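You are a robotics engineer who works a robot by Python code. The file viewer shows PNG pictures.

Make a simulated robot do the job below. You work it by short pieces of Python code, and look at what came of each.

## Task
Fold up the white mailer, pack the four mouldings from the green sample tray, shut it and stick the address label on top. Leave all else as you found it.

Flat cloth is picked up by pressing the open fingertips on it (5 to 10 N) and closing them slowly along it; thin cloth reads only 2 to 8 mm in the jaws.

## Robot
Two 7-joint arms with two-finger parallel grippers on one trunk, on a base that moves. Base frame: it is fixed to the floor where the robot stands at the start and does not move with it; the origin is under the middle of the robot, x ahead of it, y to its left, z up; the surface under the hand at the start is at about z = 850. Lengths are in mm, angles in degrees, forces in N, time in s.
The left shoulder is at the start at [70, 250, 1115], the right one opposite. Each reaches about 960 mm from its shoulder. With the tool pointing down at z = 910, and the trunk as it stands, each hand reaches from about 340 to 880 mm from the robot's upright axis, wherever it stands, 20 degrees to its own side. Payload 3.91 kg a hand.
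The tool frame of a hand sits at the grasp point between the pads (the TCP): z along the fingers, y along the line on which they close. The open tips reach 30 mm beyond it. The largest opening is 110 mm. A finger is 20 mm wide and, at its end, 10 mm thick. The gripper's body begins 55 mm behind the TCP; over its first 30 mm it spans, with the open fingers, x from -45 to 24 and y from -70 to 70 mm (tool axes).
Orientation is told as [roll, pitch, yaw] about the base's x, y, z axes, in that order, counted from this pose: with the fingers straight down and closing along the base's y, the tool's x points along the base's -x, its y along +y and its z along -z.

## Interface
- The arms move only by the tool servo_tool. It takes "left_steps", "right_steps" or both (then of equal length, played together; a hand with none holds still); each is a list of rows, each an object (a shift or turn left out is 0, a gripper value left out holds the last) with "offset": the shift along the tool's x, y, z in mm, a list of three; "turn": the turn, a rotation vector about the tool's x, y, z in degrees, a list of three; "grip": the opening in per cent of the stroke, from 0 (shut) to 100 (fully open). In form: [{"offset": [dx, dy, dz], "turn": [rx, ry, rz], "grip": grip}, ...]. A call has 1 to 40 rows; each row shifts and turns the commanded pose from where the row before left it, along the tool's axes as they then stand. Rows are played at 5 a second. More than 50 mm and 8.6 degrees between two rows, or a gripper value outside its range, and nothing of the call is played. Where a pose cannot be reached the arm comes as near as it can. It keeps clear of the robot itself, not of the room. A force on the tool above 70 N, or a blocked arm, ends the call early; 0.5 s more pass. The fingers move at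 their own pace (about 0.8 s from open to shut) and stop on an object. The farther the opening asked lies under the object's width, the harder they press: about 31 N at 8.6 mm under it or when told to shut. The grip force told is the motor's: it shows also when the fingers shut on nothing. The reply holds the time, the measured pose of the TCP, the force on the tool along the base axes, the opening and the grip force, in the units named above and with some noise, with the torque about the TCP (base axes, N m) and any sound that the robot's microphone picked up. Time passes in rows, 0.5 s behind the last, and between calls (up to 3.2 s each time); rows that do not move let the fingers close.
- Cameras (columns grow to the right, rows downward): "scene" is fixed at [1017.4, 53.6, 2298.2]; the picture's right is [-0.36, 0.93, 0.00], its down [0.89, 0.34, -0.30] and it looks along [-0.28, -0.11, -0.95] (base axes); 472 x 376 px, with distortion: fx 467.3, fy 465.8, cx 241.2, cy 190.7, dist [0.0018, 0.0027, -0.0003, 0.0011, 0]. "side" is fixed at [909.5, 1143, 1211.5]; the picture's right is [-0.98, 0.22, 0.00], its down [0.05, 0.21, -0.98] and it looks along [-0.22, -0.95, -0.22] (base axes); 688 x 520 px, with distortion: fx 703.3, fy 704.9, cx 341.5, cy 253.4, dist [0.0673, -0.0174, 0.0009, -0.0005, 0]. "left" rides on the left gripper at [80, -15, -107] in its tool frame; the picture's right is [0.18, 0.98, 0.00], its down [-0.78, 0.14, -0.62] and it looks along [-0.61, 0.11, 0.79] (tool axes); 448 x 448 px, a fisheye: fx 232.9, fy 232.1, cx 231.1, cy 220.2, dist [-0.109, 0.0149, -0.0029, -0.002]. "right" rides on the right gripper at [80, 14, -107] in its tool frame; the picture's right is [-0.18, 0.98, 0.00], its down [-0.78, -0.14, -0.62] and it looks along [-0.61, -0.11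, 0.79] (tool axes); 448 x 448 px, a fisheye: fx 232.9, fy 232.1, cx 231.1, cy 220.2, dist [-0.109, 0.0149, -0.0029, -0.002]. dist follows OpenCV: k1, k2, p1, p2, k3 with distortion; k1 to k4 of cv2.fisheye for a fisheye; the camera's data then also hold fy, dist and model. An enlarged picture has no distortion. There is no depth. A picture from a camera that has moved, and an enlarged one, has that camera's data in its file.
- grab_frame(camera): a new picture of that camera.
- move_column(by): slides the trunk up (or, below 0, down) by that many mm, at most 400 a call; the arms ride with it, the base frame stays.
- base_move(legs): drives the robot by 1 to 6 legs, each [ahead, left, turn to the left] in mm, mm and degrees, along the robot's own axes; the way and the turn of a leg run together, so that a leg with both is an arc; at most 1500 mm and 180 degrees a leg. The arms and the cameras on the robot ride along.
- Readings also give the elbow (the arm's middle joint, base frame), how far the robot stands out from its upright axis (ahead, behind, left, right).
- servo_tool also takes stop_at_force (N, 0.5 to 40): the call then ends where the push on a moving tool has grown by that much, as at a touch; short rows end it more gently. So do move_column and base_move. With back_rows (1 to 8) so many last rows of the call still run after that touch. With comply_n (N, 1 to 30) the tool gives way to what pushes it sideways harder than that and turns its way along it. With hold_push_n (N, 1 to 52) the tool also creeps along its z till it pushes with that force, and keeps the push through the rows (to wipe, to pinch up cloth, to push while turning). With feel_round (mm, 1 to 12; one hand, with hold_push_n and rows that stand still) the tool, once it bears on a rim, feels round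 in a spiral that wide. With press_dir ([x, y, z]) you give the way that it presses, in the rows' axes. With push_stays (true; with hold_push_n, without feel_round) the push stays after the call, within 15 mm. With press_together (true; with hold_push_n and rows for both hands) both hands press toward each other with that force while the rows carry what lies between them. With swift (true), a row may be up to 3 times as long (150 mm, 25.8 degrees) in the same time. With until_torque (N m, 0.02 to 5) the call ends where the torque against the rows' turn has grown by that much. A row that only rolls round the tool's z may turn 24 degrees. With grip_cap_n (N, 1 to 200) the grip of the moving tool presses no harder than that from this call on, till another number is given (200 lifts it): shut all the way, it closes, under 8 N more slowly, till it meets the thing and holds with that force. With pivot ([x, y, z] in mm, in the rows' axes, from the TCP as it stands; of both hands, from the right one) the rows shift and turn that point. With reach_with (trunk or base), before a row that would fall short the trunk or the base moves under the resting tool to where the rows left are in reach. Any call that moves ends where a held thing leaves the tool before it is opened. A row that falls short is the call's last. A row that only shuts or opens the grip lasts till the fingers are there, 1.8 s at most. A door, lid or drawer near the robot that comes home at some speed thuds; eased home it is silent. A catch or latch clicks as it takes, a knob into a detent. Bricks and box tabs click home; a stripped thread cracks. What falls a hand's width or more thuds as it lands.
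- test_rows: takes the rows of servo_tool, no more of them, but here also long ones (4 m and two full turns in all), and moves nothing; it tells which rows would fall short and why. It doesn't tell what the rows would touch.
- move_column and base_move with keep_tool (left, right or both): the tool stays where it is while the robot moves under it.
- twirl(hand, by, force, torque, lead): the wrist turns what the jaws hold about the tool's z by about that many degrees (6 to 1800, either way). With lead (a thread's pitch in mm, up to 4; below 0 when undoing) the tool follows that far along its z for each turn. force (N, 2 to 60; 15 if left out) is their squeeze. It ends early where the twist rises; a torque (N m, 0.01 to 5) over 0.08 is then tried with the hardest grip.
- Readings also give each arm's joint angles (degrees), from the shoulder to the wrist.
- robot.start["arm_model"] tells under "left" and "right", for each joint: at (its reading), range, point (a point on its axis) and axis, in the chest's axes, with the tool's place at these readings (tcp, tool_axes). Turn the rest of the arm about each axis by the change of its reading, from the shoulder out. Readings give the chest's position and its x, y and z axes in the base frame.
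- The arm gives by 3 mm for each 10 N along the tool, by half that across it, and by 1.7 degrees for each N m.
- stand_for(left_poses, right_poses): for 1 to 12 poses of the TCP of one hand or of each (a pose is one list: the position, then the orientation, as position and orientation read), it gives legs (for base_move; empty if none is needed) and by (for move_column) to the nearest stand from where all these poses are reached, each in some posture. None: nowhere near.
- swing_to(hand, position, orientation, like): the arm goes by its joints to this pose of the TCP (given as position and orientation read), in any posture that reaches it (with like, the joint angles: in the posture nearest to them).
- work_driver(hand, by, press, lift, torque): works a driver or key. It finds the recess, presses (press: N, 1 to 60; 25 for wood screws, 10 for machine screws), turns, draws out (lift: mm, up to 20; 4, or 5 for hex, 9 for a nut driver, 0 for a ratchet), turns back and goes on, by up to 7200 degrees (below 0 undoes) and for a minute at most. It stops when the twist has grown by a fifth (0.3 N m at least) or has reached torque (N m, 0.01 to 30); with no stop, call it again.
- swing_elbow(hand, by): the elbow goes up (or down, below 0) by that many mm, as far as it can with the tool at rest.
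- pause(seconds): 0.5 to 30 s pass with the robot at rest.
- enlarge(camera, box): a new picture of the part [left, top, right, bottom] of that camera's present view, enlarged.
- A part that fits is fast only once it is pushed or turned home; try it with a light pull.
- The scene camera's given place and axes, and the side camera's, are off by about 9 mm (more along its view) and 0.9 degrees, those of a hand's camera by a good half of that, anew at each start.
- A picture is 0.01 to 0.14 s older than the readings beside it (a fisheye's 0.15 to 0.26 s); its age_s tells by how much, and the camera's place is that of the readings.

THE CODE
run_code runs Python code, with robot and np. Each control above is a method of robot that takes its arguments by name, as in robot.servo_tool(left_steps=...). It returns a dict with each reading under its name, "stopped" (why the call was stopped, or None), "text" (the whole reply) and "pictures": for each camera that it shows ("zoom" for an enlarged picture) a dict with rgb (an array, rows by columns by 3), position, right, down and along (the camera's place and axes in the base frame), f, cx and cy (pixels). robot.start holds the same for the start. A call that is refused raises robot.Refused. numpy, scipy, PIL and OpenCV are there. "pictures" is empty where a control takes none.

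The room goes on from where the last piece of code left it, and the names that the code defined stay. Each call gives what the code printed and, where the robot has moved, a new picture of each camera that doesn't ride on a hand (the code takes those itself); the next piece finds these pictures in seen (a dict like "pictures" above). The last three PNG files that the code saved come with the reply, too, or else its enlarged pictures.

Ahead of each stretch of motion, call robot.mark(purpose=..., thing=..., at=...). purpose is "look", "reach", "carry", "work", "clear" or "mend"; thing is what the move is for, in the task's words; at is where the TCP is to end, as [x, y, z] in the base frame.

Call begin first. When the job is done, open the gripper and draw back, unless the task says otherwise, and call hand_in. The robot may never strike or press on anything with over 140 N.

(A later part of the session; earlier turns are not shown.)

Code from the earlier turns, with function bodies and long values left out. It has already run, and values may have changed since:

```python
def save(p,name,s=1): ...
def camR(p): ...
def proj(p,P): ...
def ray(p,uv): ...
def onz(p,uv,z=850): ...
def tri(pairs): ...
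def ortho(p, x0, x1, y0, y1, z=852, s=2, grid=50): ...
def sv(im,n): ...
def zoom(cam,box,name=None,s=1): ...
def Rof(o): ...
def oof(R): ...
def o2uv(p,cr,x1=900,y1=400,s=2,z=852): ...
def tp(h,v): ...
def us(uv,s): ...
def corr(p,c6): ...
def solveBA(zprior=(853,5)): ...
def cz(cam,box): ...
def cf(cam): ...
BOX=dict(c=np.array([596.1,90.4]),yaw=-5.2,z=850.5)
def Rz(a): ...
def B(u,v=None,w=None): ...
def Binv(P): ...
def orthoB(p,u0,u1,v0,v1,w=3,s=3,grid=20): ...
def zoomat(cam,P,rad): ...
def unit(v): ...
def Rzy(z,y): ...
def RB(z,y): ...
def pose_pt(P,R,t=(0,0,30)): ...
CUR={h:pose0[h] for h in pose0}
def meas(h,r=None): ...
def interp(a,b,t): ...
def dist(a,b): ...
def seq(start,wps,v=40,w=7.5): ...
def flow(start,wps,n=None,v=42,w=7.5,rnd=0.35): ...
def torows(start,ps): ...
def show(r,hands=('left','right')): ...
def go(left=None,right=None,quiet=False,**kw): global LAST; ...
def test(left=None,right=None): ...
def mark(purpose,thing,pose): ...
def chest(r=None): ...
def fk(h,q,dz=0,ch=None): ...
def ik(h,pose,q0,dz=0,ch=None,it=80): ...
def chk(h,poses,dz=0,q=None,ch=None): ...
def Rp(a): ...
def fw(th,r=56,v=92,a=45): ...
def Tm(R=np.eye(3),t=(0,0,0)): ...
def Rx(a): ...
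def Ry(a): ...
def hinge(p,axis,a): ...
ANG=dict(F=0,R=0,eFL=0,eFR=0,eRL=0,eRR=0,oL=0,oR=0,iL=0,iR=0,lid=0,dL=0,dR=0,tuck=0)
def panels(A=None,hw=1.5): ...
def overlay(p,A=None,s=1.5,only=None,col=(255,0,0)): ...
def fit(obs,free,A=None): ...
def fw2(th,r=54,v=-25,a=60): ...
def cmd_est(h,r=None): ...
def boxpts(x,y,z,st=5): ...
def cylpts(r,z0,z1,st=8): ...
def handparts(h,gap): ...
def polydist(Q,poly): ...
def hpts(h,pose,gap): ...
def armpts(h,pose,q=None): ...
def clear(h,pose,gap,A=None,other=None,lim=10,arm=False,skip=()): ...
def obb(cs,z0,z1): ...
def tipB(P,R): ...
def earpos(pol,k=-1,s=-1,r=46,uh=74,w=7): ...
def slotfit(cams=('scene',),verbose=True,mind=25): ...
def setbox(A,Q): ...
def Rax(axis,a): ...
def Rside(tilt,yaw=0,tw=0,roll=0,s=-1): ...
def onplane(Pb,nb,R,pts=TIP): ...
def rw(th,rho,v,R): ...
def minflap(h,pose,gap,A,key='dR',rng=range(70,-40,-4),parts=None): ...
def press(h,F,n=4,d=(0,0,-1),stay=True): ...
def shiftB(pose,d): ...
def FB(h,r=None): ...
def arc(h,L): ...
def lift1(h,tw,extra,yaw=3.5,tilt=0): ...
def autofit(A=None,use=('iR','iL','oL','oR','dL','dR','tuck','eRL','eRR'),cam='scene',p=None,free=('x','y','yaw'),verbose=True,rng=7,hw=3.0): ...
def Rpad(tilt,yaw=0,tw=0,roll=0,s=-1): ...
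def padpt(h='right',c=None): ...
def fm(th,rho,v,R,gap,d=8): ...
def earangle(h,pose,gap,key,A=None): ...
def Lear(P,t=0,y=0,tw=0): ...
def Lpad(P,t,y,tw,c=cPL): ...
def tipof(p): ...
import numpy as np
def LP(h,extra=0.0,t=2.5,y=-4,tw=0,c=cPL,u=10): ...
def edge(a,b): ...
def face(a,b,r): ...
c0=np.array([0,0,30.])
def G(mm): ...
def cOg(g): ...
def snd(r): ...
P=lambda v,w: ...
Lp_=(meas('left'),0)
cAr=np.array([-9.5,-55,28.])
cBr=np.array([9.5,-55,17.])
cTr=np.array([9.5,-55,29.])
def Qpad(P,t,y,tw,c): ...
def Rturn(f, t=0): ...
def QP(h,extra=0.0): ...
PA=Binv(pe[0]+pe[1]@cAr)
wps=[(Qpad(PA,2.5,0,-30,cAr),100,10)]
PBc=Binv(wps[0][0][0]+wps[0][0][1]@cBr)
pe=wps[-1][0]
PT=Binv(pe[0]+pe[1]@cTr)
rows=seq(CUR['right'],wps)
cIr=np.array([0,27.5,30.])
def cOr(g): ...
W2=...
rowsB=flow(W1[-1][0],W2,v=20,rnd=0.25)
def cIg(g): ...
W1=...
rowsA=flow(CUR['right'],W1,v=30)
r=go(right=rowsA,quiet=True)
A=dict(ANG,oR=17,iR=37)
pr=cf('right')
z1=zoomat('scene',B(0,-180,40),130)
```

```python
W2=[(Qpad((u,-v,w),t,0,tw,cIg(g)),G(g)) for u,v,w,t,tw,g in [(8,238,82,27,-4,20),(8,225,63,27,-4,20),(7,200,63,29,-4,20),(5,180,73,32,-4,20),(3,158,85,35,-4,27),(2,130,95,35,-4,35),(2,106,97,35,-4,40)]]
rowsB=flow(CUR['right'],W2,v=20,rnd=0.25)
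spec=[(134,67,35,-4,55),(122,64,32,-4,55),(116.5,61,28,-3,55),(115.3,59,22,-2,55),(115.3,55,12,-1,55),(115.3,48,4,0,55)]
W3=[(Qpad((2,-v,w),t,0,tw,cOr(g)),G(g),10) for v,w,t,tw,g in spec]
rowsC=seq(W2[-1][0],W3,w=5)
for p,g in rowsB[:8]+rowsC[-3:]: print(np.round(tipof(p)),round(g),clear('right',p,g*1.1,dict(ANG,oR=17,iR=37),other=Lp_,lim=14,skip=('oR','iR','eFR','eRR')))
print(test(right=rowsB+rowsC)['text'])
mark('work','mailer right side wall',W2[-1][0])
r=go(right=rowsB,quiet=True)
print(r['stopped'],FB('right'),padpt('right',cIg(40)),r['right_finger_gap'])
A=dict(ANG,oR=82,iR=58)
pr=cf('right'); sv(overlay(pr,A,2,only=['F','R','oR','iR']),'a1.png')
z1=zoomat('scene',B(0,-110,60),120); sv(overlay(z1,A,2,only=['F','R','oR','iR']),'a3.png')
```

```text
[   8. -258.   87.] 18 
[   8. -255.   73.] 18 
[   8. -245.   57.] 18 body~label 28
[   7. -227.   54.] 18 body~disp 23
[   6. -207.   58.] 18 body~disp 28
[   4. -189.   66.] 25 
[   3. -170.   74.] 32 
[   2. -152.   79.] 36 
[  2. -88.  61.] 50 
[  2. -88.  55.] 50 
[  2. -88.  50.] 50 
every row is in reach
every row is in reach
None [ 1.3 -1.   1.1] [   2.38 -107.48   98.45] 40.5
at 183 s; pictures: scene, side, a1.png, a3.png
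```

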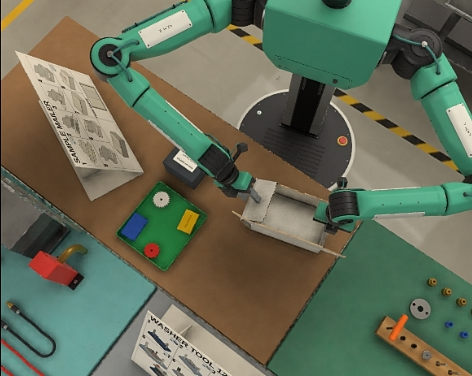

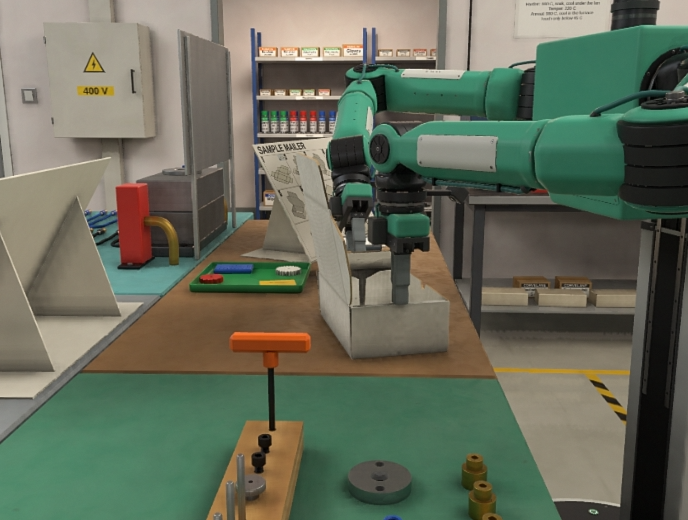

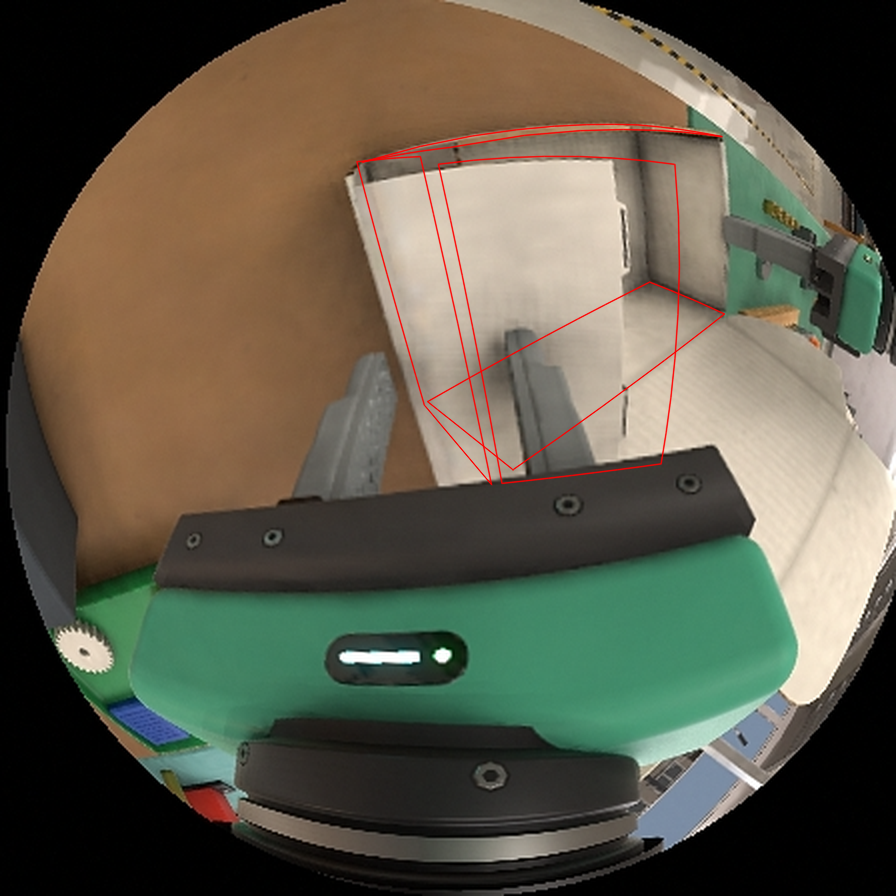

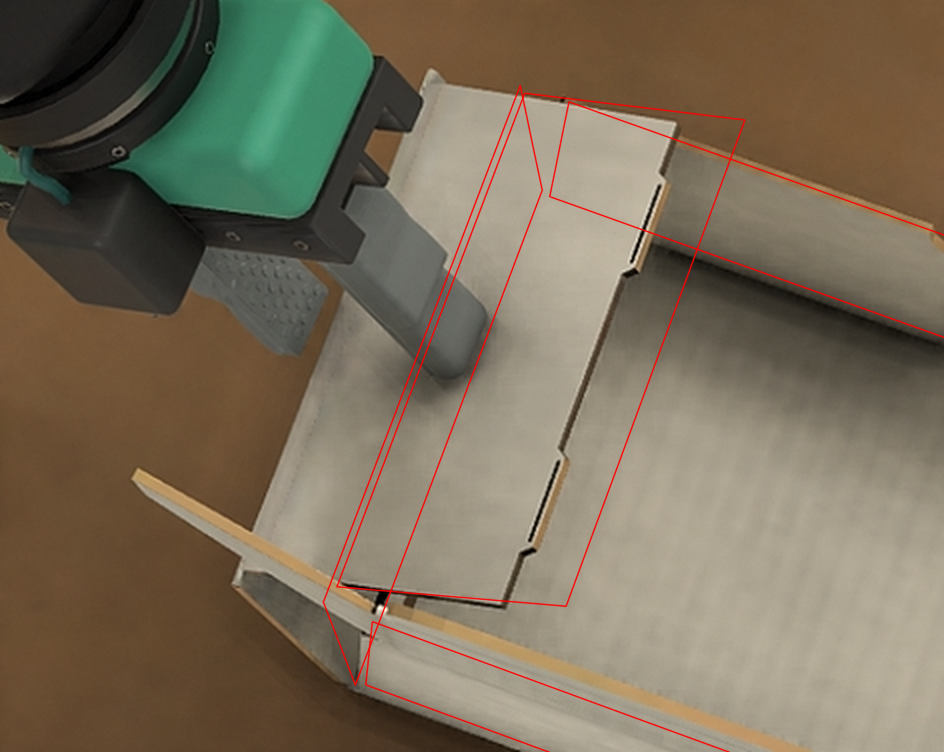

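```python
spec=[(156,59,39,-4,55),(141,59,39,-4,55),(128,61,37,-4,55),(118,61,32,-3,55),(115.8,60,27,-3,55),(115.3,58,20,-2,55),(115.3,55,12,-1,55),(115.3,48,4,0,55)]
W3=[(Qpad((2,-v,w),t,0,tw,cOr(g)),G(g),10) for v,w,t,tw,g in spec]
rowsC=seq(CUR['right'],W3,w=5)
print([clear('right',p,g*1.1,ANG,other=Lp_,lim=10,skip=('oR','iR','eFR','eRR')) for p,g in rowsC])
mark('work','mailer right inner wall',W3[-1][0])
r=go(right=rowsC,quiet=True,stop_at_force=15)
print(r['stopped'],FB('left'),FB('right'),padpt('right',cOr(55)),r['right_finger_gap'],snd(r))
A=dict(ANG,oR=90,iR=120)
pr=cf('right'); sv(overlay(pr,A,2,only=['F','R','oR','iR']),'a1.png')
z1=zoomat('scene',B(0,-90,60),130); save(z1,'a3.png',2)
```

```text
['', '', '', '', '', '', '', '', '', '', '', '', '', '']
None [-2.   1.  26.7] [-0.5 -0.6  3.3] [   2.91 -115.6    48.11] 55.7 []
at 187 s; pictures: scene, side, a1.png, a3.png
```

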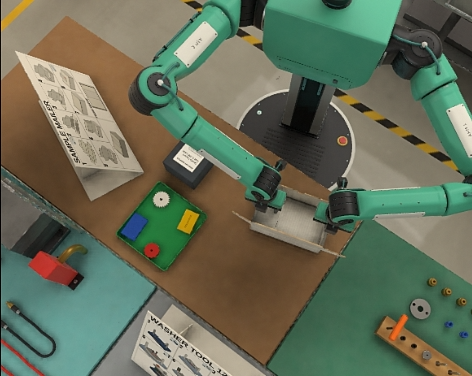

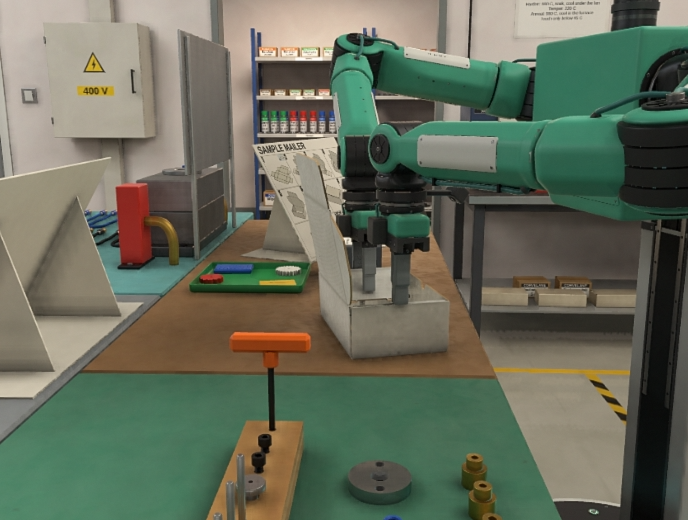

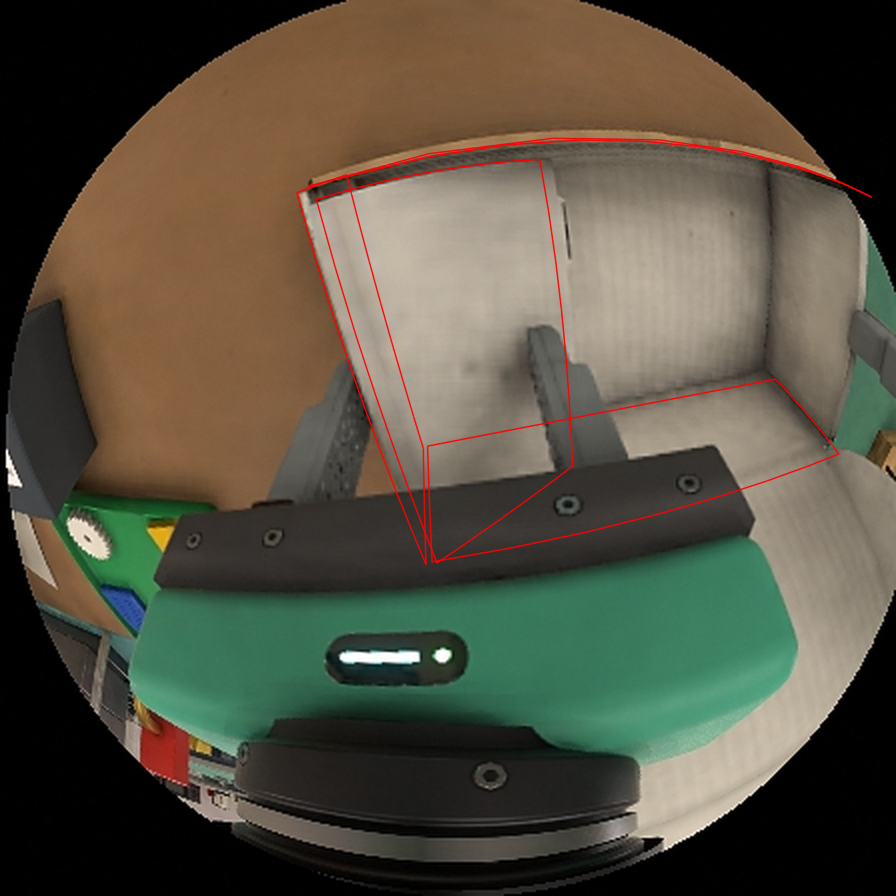

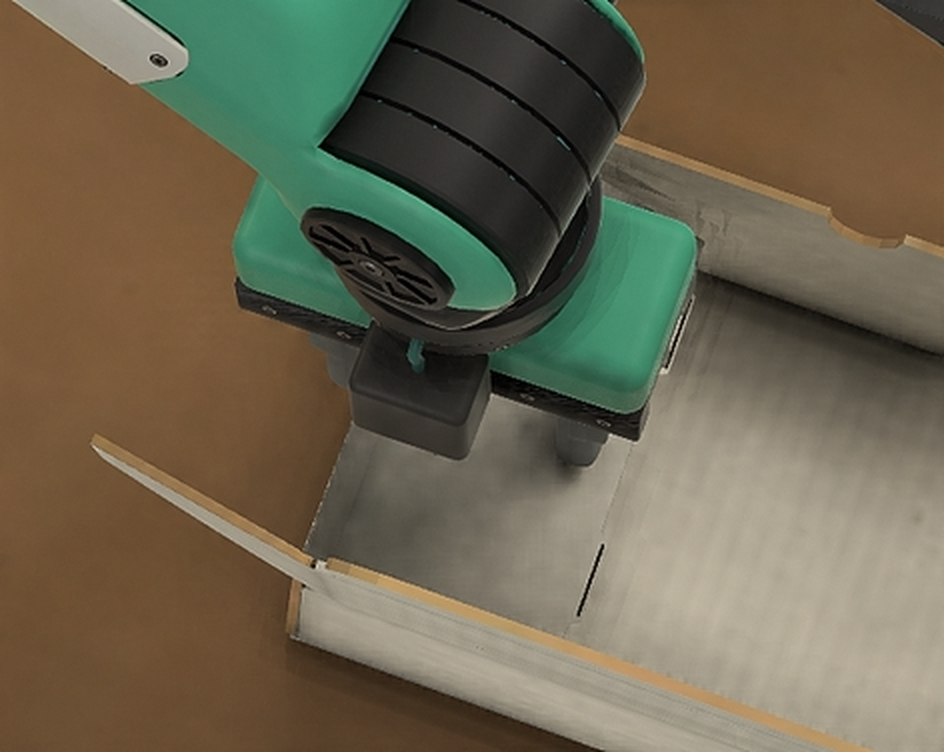

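```python
spec=[(50,44,2),(45,39,1),(40,34,0),(35,30,0),(30,28,0),(25,26,0),(20,25,0),(15,24,0),(11,23,0),(9,22,0)]
rows=[]; gprev=55
for g,w,t in spec:
    rows.append((Qpad((1,-115.2,w),t,0,0,cOr(g)),G(gprev))); gprev=g
pl_=Qpad((1,-110.6,20),0,0,0,c0); pl2=Qpad((1,-110.6,17),0,0,0,c0)
rows+= [(pl_,0),(pl2,0),(pl2,0),(pl2,0),(pl2,0)]
mark('work','mailer right inner wall',rows[-1][0])
r=go(right=rows,quiet=True,grip_cap_n=20)
print(r['stopped'],FB('left'),FB('right'),padpt('right',c0),r['right_finger_gap'],r['right_gripper_force'],snd(r))
z3=zoomat('right',B(-35,-106,20),55); save(z3,'a1.png',2)
z2=zoomat('side',B(0,-108,50),80); save(z2,'a2.png',1.2)
```

```text
None [-0.12 -0.24 26.07] [-2.93 12.55 22.04] [   1.84 -105.13   25.41] 22.2 17.7 []
at 190 s; pictures: scene, side, a1.png, a2.png
```

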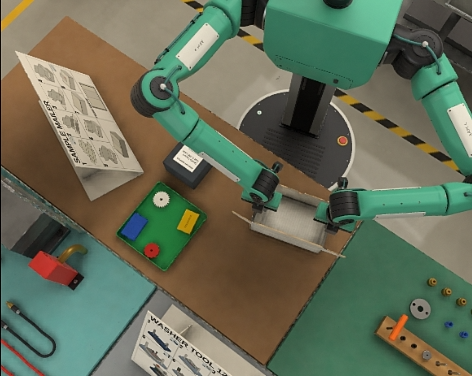

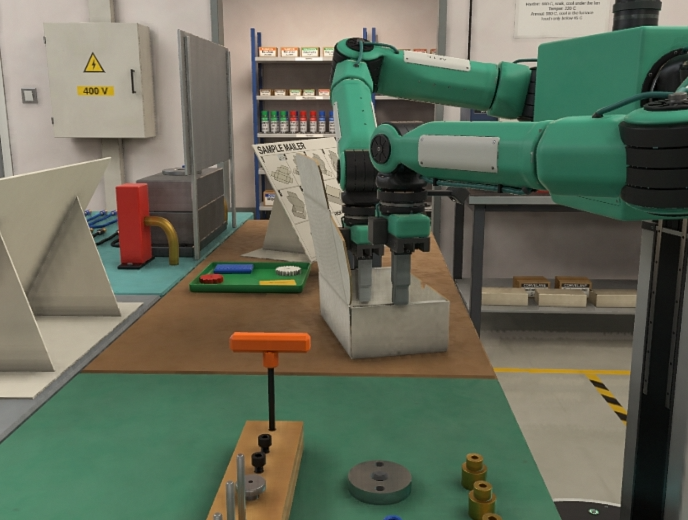

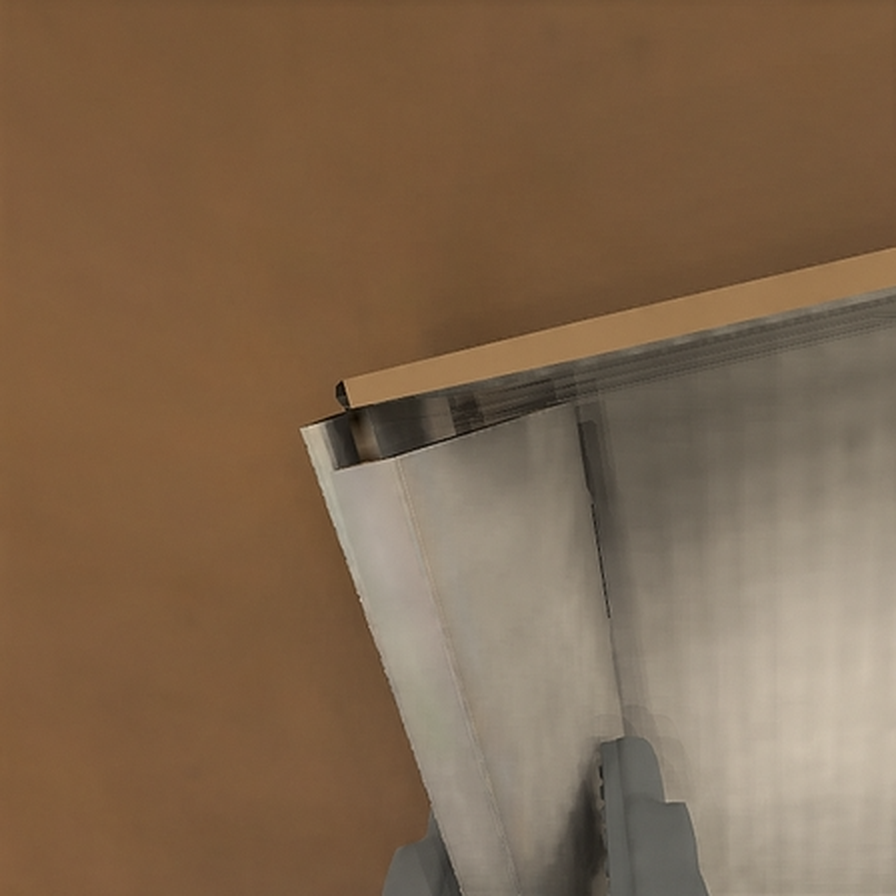

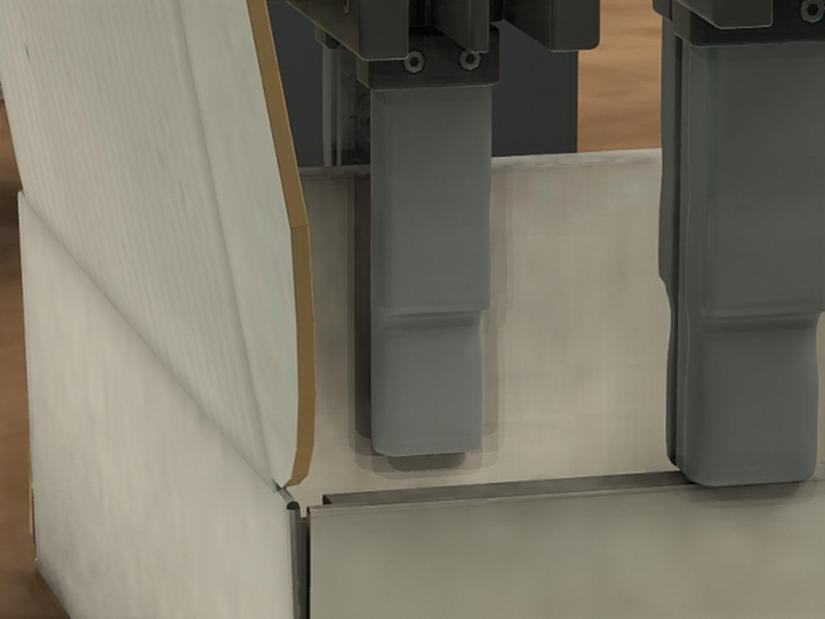

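```python
rows=[(Qpad((1,-109.5,w),0,0,0,c0),0) for w in (22,25.5,27)]
rows+=[(Qpad((1,-110.4,27),0,0,0,c0),0)]*3
mark('mend','mailer right inner wall',rows[-1][0])
r=go(right=rows,quiet=True)
print(r['stopped'],FB('left'),FB('right'),padpt('right',c0),r['right_finger_gap'],r['right_gripper_force'],snd(r))
z3=zoomat('right',B(-35,-106,20),55); save(z3,'a1.png',2)
```

```text
None [-1.78 -0.93 25.57] [-0.98  5.32  3.  ] [   1.94 -109.1    29.2 ] 14.4 16.4 []
at 191 s; pictures: scene, side, a1.png
```

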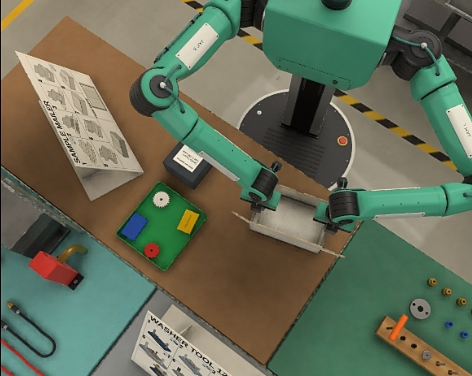

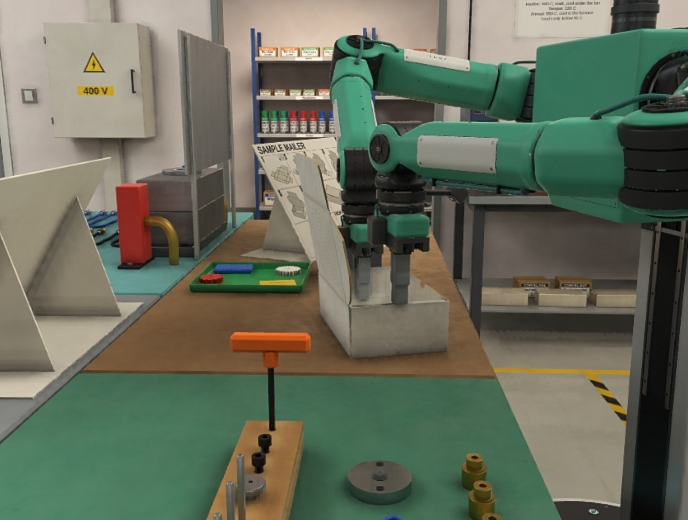

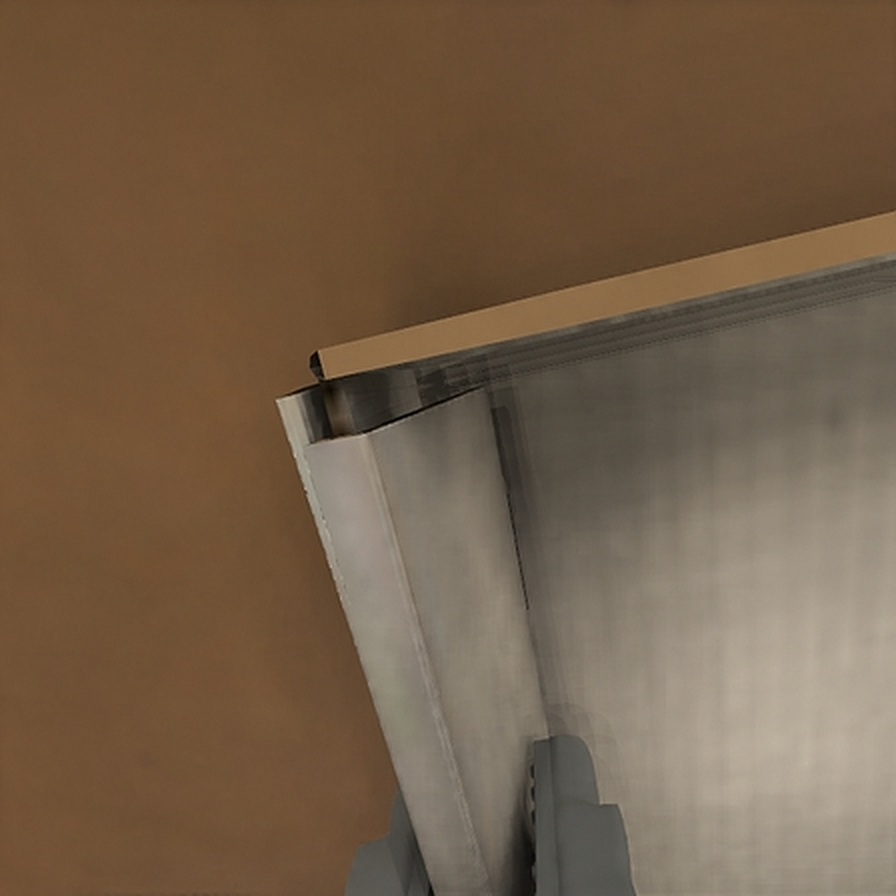

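```python
rows=[(Qpad((1.5,-110.4,29),0,0,0,c0),0)]+[(Qpad((1.5,-110.6,29.5),0,0,0,c0),0)]*4
mark('work','mailer right inner wall',rows[-1][0])
r=go(right=rows,quiet=True,grip_cap_n=30)
print(r['stopped'],FB('left'),FB('right'),padpt('right',c0),r['right_finger_gap'],r['right_gripper_force'],snd(r))
z3=zoomat('right',B(-35,-106,20),55); save(z3,'a1.png',2)
```

```text
None [-1.44 -0.2  25.64] [-2.05  1.31  0.31] [   3.24 -112.26   27.5 ] 8.4 31.1 []
at 193 s; pictures: scene, side, a1.png
```

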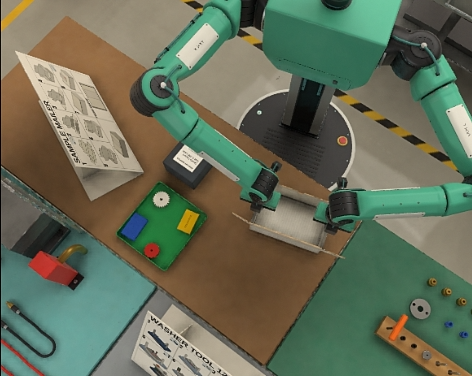

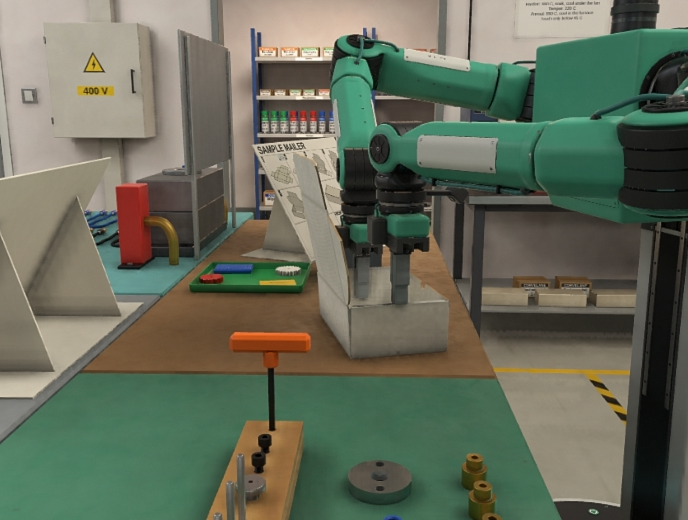

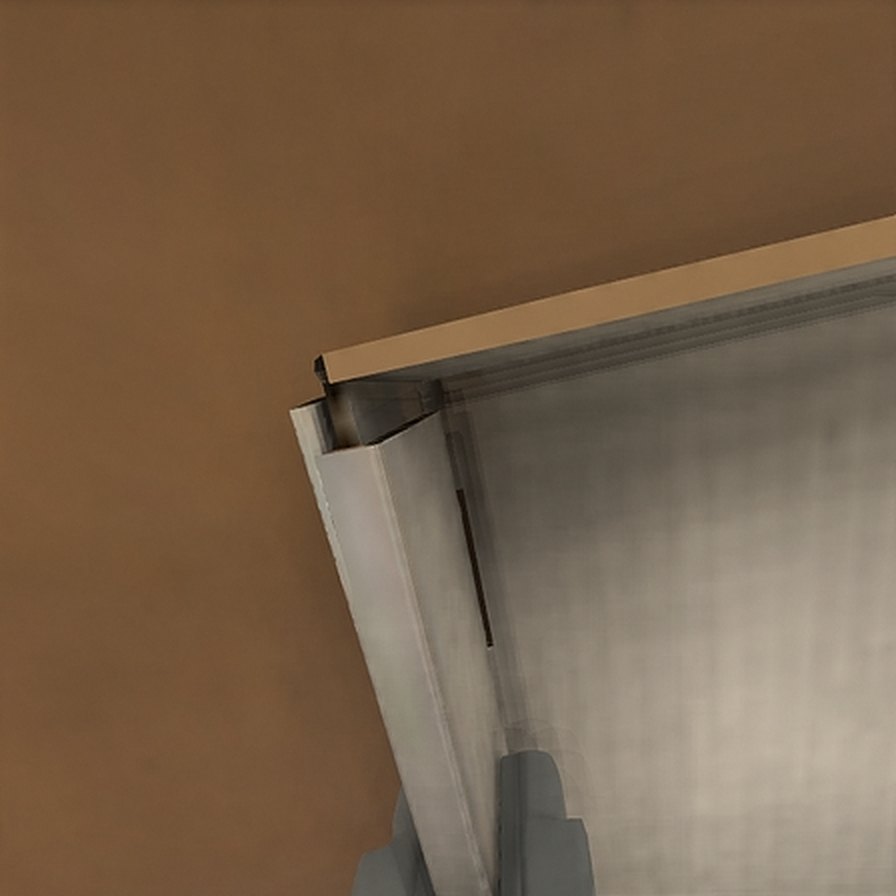

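```python
Q=lambda v,w,u=1.5: Qpad((u,v,w),0,0,0,c0)
rows=[(Q(-110.8,28),0),(Q(-110.8,27),G(14)),(Q(-110.8,30),G(22)),(Q(-110.8,40),G(22))]
mark('work','mailer right inner wall',rows[-1][0])
r=go(right=rows,quiet=True)
print(r['stopped'],FB('left'),FB('right'),padpt('right',c0),r['right_finger_gap'],r['right_gripper_force'],snd(r))
z3=zoomat('right',B(-35,-106,20),55); save(z3,'a1.png',2)
z1=zoomat('scene',B(0,0,60),170); sv(overlay(z1,dict(ANG,oR=90,iR=180),2,only=['F','R','oR','oL','lid']),'a3.png')
```

```text
None [-1.3 -1.5 26. ] [-0.2 -0.9  0. ] [   3.04 -112.21   39.3 ] 21.5 0.1 []
at 194 s; pictures: scene, side, a1.png, a3.png
```

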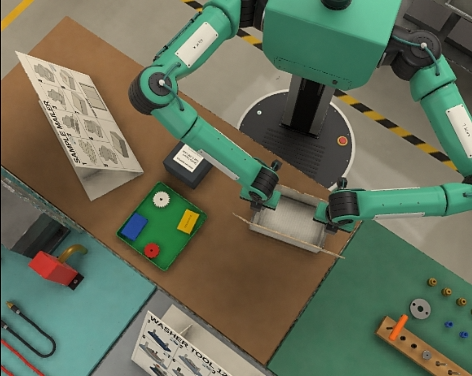

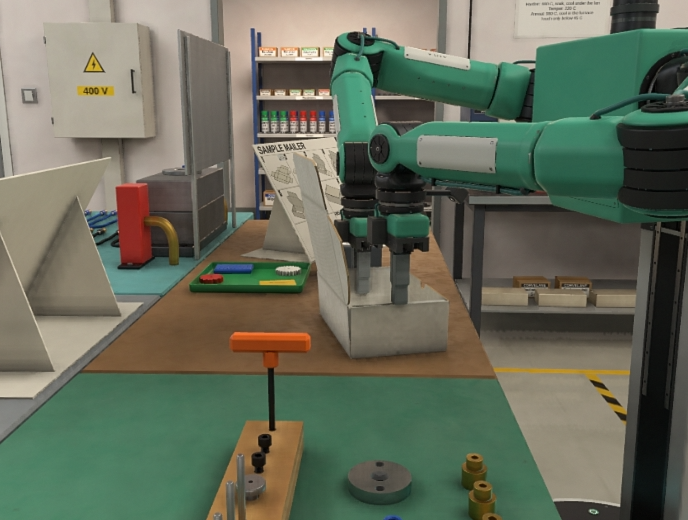

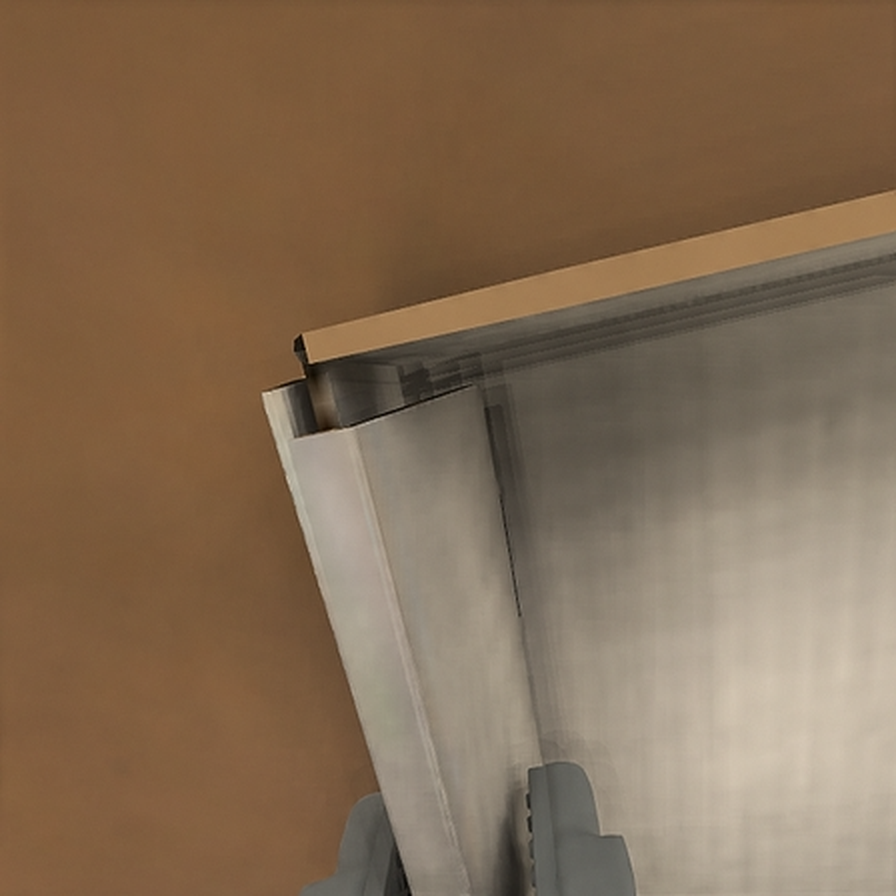

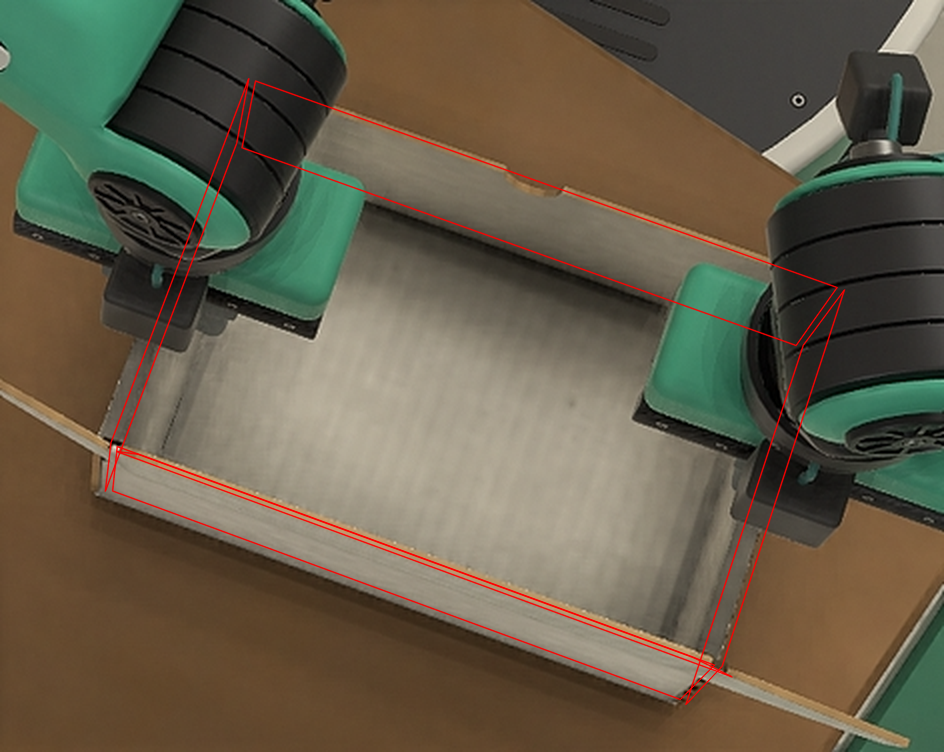

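```python
rows=[(Q(-110.8,40),0)]*4
mark('mend','mailer right inner wall',Q(-110.8,30))
r=go(right=rows,quiet=True,grip_cap_n=25)
print(r['stopped'],FB('right'),padpt('right',c0),r['right_finger_gap'],r['right_gripper_force'],snd(r))
if r['right_finger_gap']<9.6:
    rows=[(Q(-110.8,w),0) for w in (37,34,31,28,25,22,19,16)]; rows+=[rows[-1]]*2
    r=go(right=rows,quiet=True)
    print(r['stopped'],FB('left'),FB('right'),padpt('right',c0),r['right_finger_gap'],r['right_gripper_force'],snd(r))
z3=zoomat('right',B(-35,-106,20),55); save(z3,'a1.png',2)
```

```text
None [0.71 1.1  0.86] [   2.49 -111.75   39.4 ] 9.5 25.5 []
None [ 1.78 -0.17 24.77] [-1.67 -5.09 35.23] [   4.35 -112.47   30.3 ] 9.5 25.0 ['heard: click, click']
at 197 s; pictures: scene, side, a1.png
```

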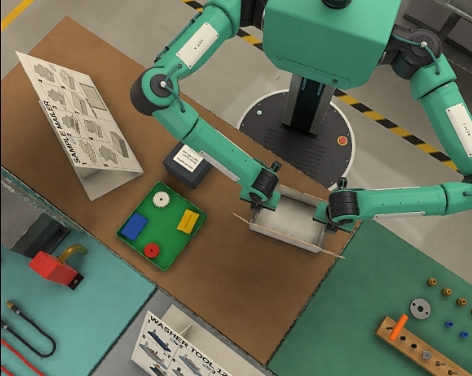

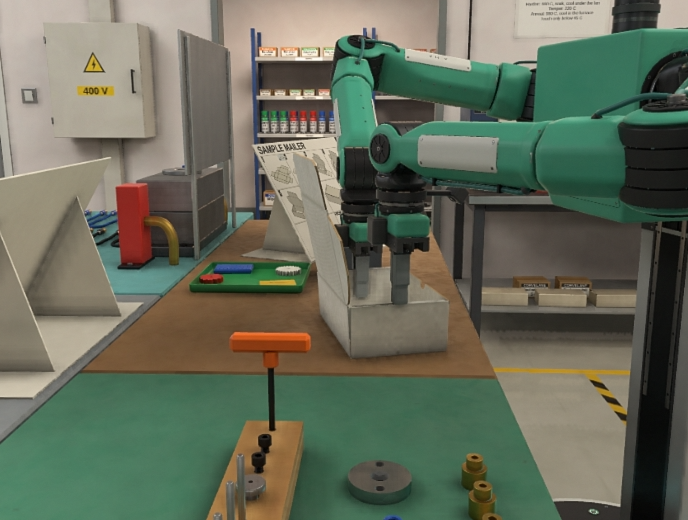

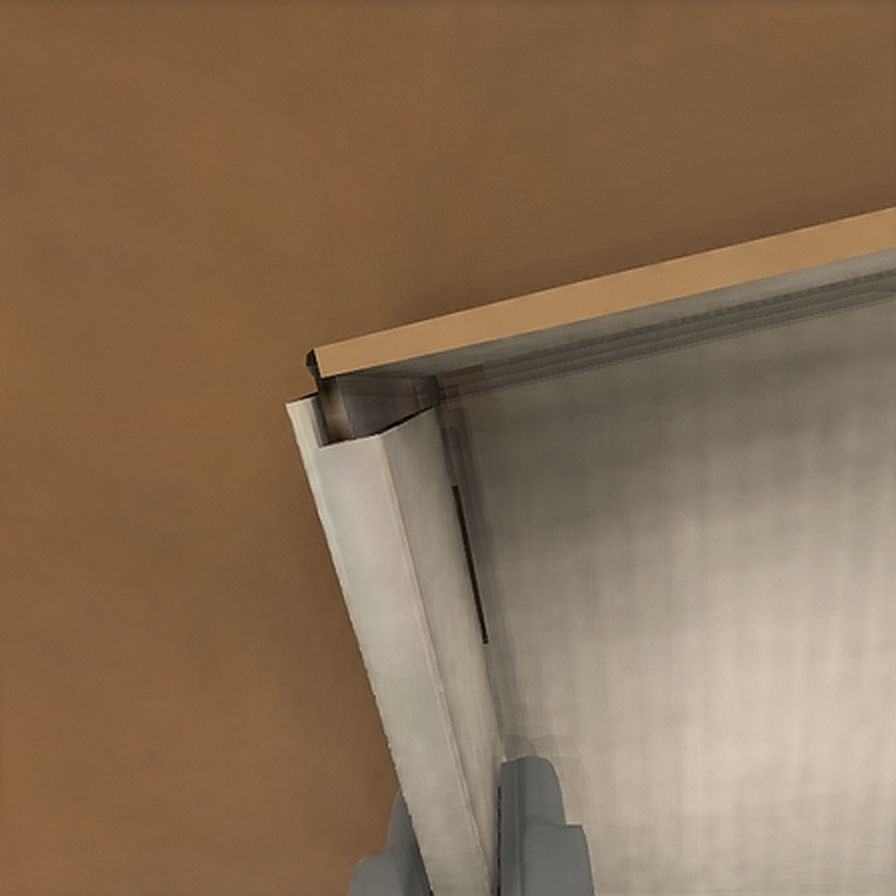

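```python
ANG.update(oR=90,iR=180,eFR=90,eRR=90,F=86.5,R=87.5)
z1=zoomat('scene',B(0,0,60),190); z2=zoomat('side',B(40,60,140),170)
sv(overlay(z1,ANG,2,only=['F','R','oR','oL','lid','tuck','dL','dR']),'a1.png'); sv(overlay(z2,ANG,1.5,only=['F','R','oR','oL','lid','tuck','dL','dR']),'a2.png')
pT=zoomat('scene',np.array([772,-283,862.]),150); save(pT,'a3.png',2)
for k,v in panels(ANG).items():
    if k in('F','R','oL','lid','tuck','dL','dR'): print(k,np.round(v,1).tolist())
```

```text
F [[-71.5, -110.5, 1.5], [-76.0, -110.5, 75.4], [-76.0, 110.5, 75.4], [-71.5, 110.5, 1.5]]
R [[71.5, -110.5, 1.5], [74.8, -110.5, 76.4], [74.8, 110.5, 76.4], [71.5, 110.5, 1.5]]
lid [[74.8, -102.5, 76.4], [111.9, -102.5, 210.4], [111.9, 102.5, 210.4], [74.8, 102.5, 76.4]]
tuck [[111.9, -98.0, 210.4], [125.7, -98.0, 260.0], [128.9, -91.0, 271.6], [130.4, -77.0, 276.9], [130.4, 77.0, 276.9], [128.9, 91.0, 271.6], [125.7, 98.0, 260.0], [111.9, 98.0, 210.4]]
oL [[-72.5, 113.0, 1.5], [-72.5, 113.0, 77.5], [72.5, 113.0, 77.5], [72.5, 113.0, 1.5]]
dL [[75.7, 102.5, 79.8], [76.0, 118.0, 82.8], [78.6, 136.0, 94.6], [82.9, 152.0, 112.1], [89.0, 168.0, 136.3], [101.8, 168.0, 182.6], [110.4, 102.5, 205.1]]
dR [[75.7, -102.5, 79.8], [73.7, -117.7, 83.5], [73.6, -135.4, 95.9], [75.6, -151.1, 114.1], [79.3, -166.8, 139.0], [92.2, -166.8, 185.2], [110.4, -102.5, 205.1]]
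at 197 s; pictures: a1.png, a2.png, a3.png
```

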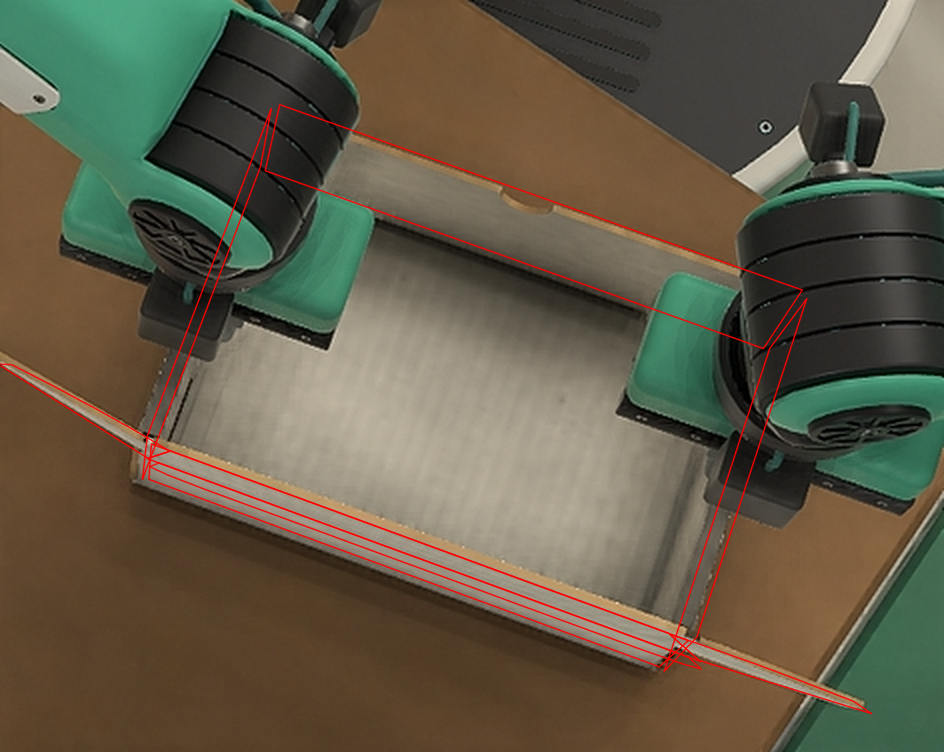

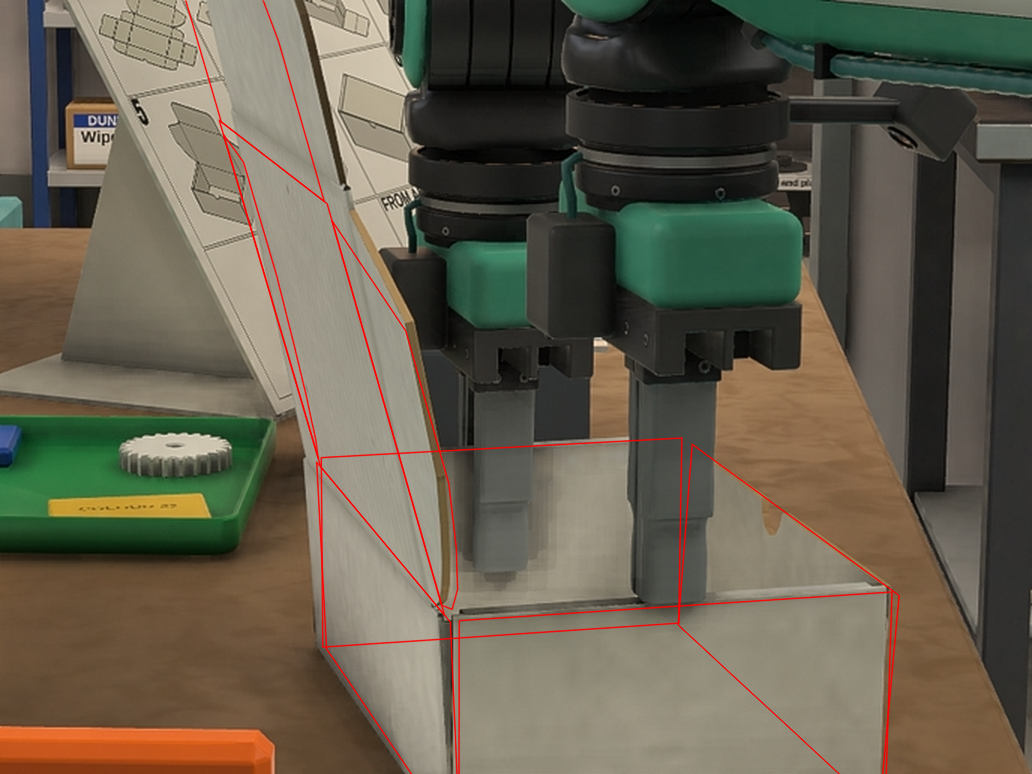

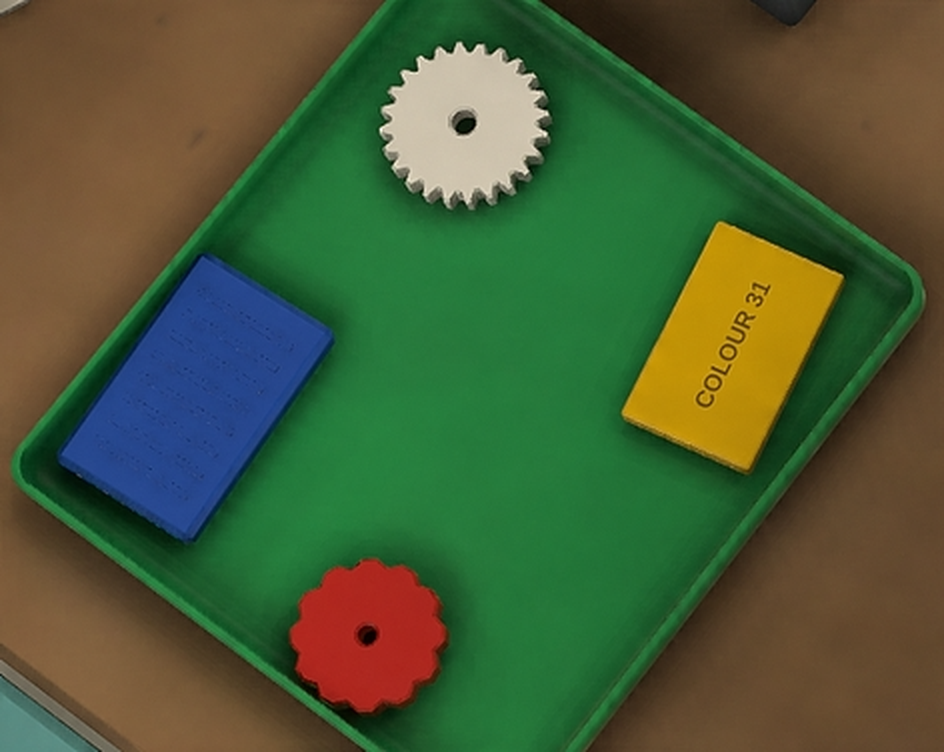

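```python
from scipy.optimize import least_squares
def myfit(obs,free,A,apply=True):
    A=dict(A); c_old=BOX['c'].copy(); y_old=BOX['yaw']
    def setx(x):
        BOX['c']=np.array([x[0],x[1]]); BOX['yaw']=x[2]
        for k,v in zip(free,x[3:]): A[k]=v
    def res(x):
        setx(x); P=panels(A); out=[]
        for pic,uv,s,pn,i in obs:
            pt=P[pn][i] if isinstance(pn,str) else np.array(pn)
            q=np.asarray(proj(pic,B(*pt))).ravel()[:2]
            d=np.linalg.norm(B(*pt)-np.array(pic['position']))
            out+=list((q-np.asarray(us(uv,s)))*d/pic['f'])
        return np.array(out)
    x0=[c_old[0],c_old[1],y_old]+[A[k] for k in free]
    s=least_squares(res,x0); rr=res(s.x)
    print('x',np.round(s.x,1),'res mm',np.round(rr,1))
    if not apply: BOX['c']=c_old; BOX['yaw']=y_old
    return A
print(np.round(panels(ANG)['oR'],1).tolist(), np.round(B(1,0,0)-B(0,0,0),4))
obs=[(z1,(660,670),2,'oL',3),(z1,(132,481),2,'oR',3),(z2,(453,621),1.5,'oL',2),(z2,(887,592),1.5,'oL',1),(z2,(307,460),1.5,'R',1),(z2,(317,644),1.5,'R',0),(z2,(348,196),1.5,'lid',2),(z2,(234,110),1.5,'lid',1),(z1,(863,706),2,'dL',5),(z2,(410,320),1.5,'dL',5)]
A=myfit(obs,['R','lid','dL'],ANG,apply=False)
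```

```text
[[-72.5, -113.0, 1.5], [-72.5, -113.0, 77.5], [72.5, -113.0, 77.5], [72.5, -113.0, 1.5]] [ 1. -0.  0.]
x [612.4  88.9   0.3  86.6  -8.1  -1.5] res mm [-1.5  0.1  0.6  0.1  0.2 -1.  -0.8 -1.1 -0.2  0.2  0.8  1.   0.1 -0.7  0.   0.9  1.  -0.3 -0.2  1.8]
at 197 s; pictures: none, as the robot has not moved
```

```python
cur=Binv(CUR['right'][0]+CUR['right'][1]@c0); print(cur)
ANG=myfit(obs,['R','lid','dL'],ANG,apply=True); ANG['F']=86.5
cur=Binv(CUR['right'][0]+CUR['right'][1]@c0); ms=padpt('right',c0); print(cur,ms,padpt('left',c0))
Rr=CUR['right'][1]
Q2=lambda dv,w: (CUR['right'][0]+np.array([0,dv,w-cur[2]]),Rr)
rows=[(Q2(0,24),0),(Q2(0,30.5),0),(Q2(0,31),G(16)),(Q2(0,38),G(22)),(Q2(0,62),G(22)),(Q2(0,86),G(22)),(Q2(0,93),0),(Q2(0,90),0),(Q2(0,85),0),(Q2(0,81),0)]
rows+=[(Q2(0,w),0) for w in (78,75,72,69.5)]; rows+=[rows[-1]]*2
mark('work','mailer right inner wall',Q2(0,79))
r=go(right=rows,quiet=True)
print(r['stopped'],FB('left'),FB('right'),padpt('right',c0),r['right_finger_gap'],snd(r))
z3=zoomat('right',B(-35,-106,20),70); save(z3,'a1.png',2)
```

```text
[   1.5 -110.8   16. ]
x [612.4  88.9   0.3  86.6  -8.1  -1.5] res mm [-1.5  0.1  0.6  0.1  0.2 -1.  -0.8 -1.1 -0.2  0.2  0.8  1.   0.1 -0.7  0.   0.9  1.  -0.3 -0.2  1.8]
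[  -0.64 -107.49   16.  ] [   2.2  -109.17   30.3 ] [  0.14 109.95  77.2 ]
None [ 1.32 -1.83 24.95] [-0.24 -0.03 20.49] [   0.51 -107.05   78.3 ] 0.0 []
at 201 s; pictures: scene, side, a1.png
```

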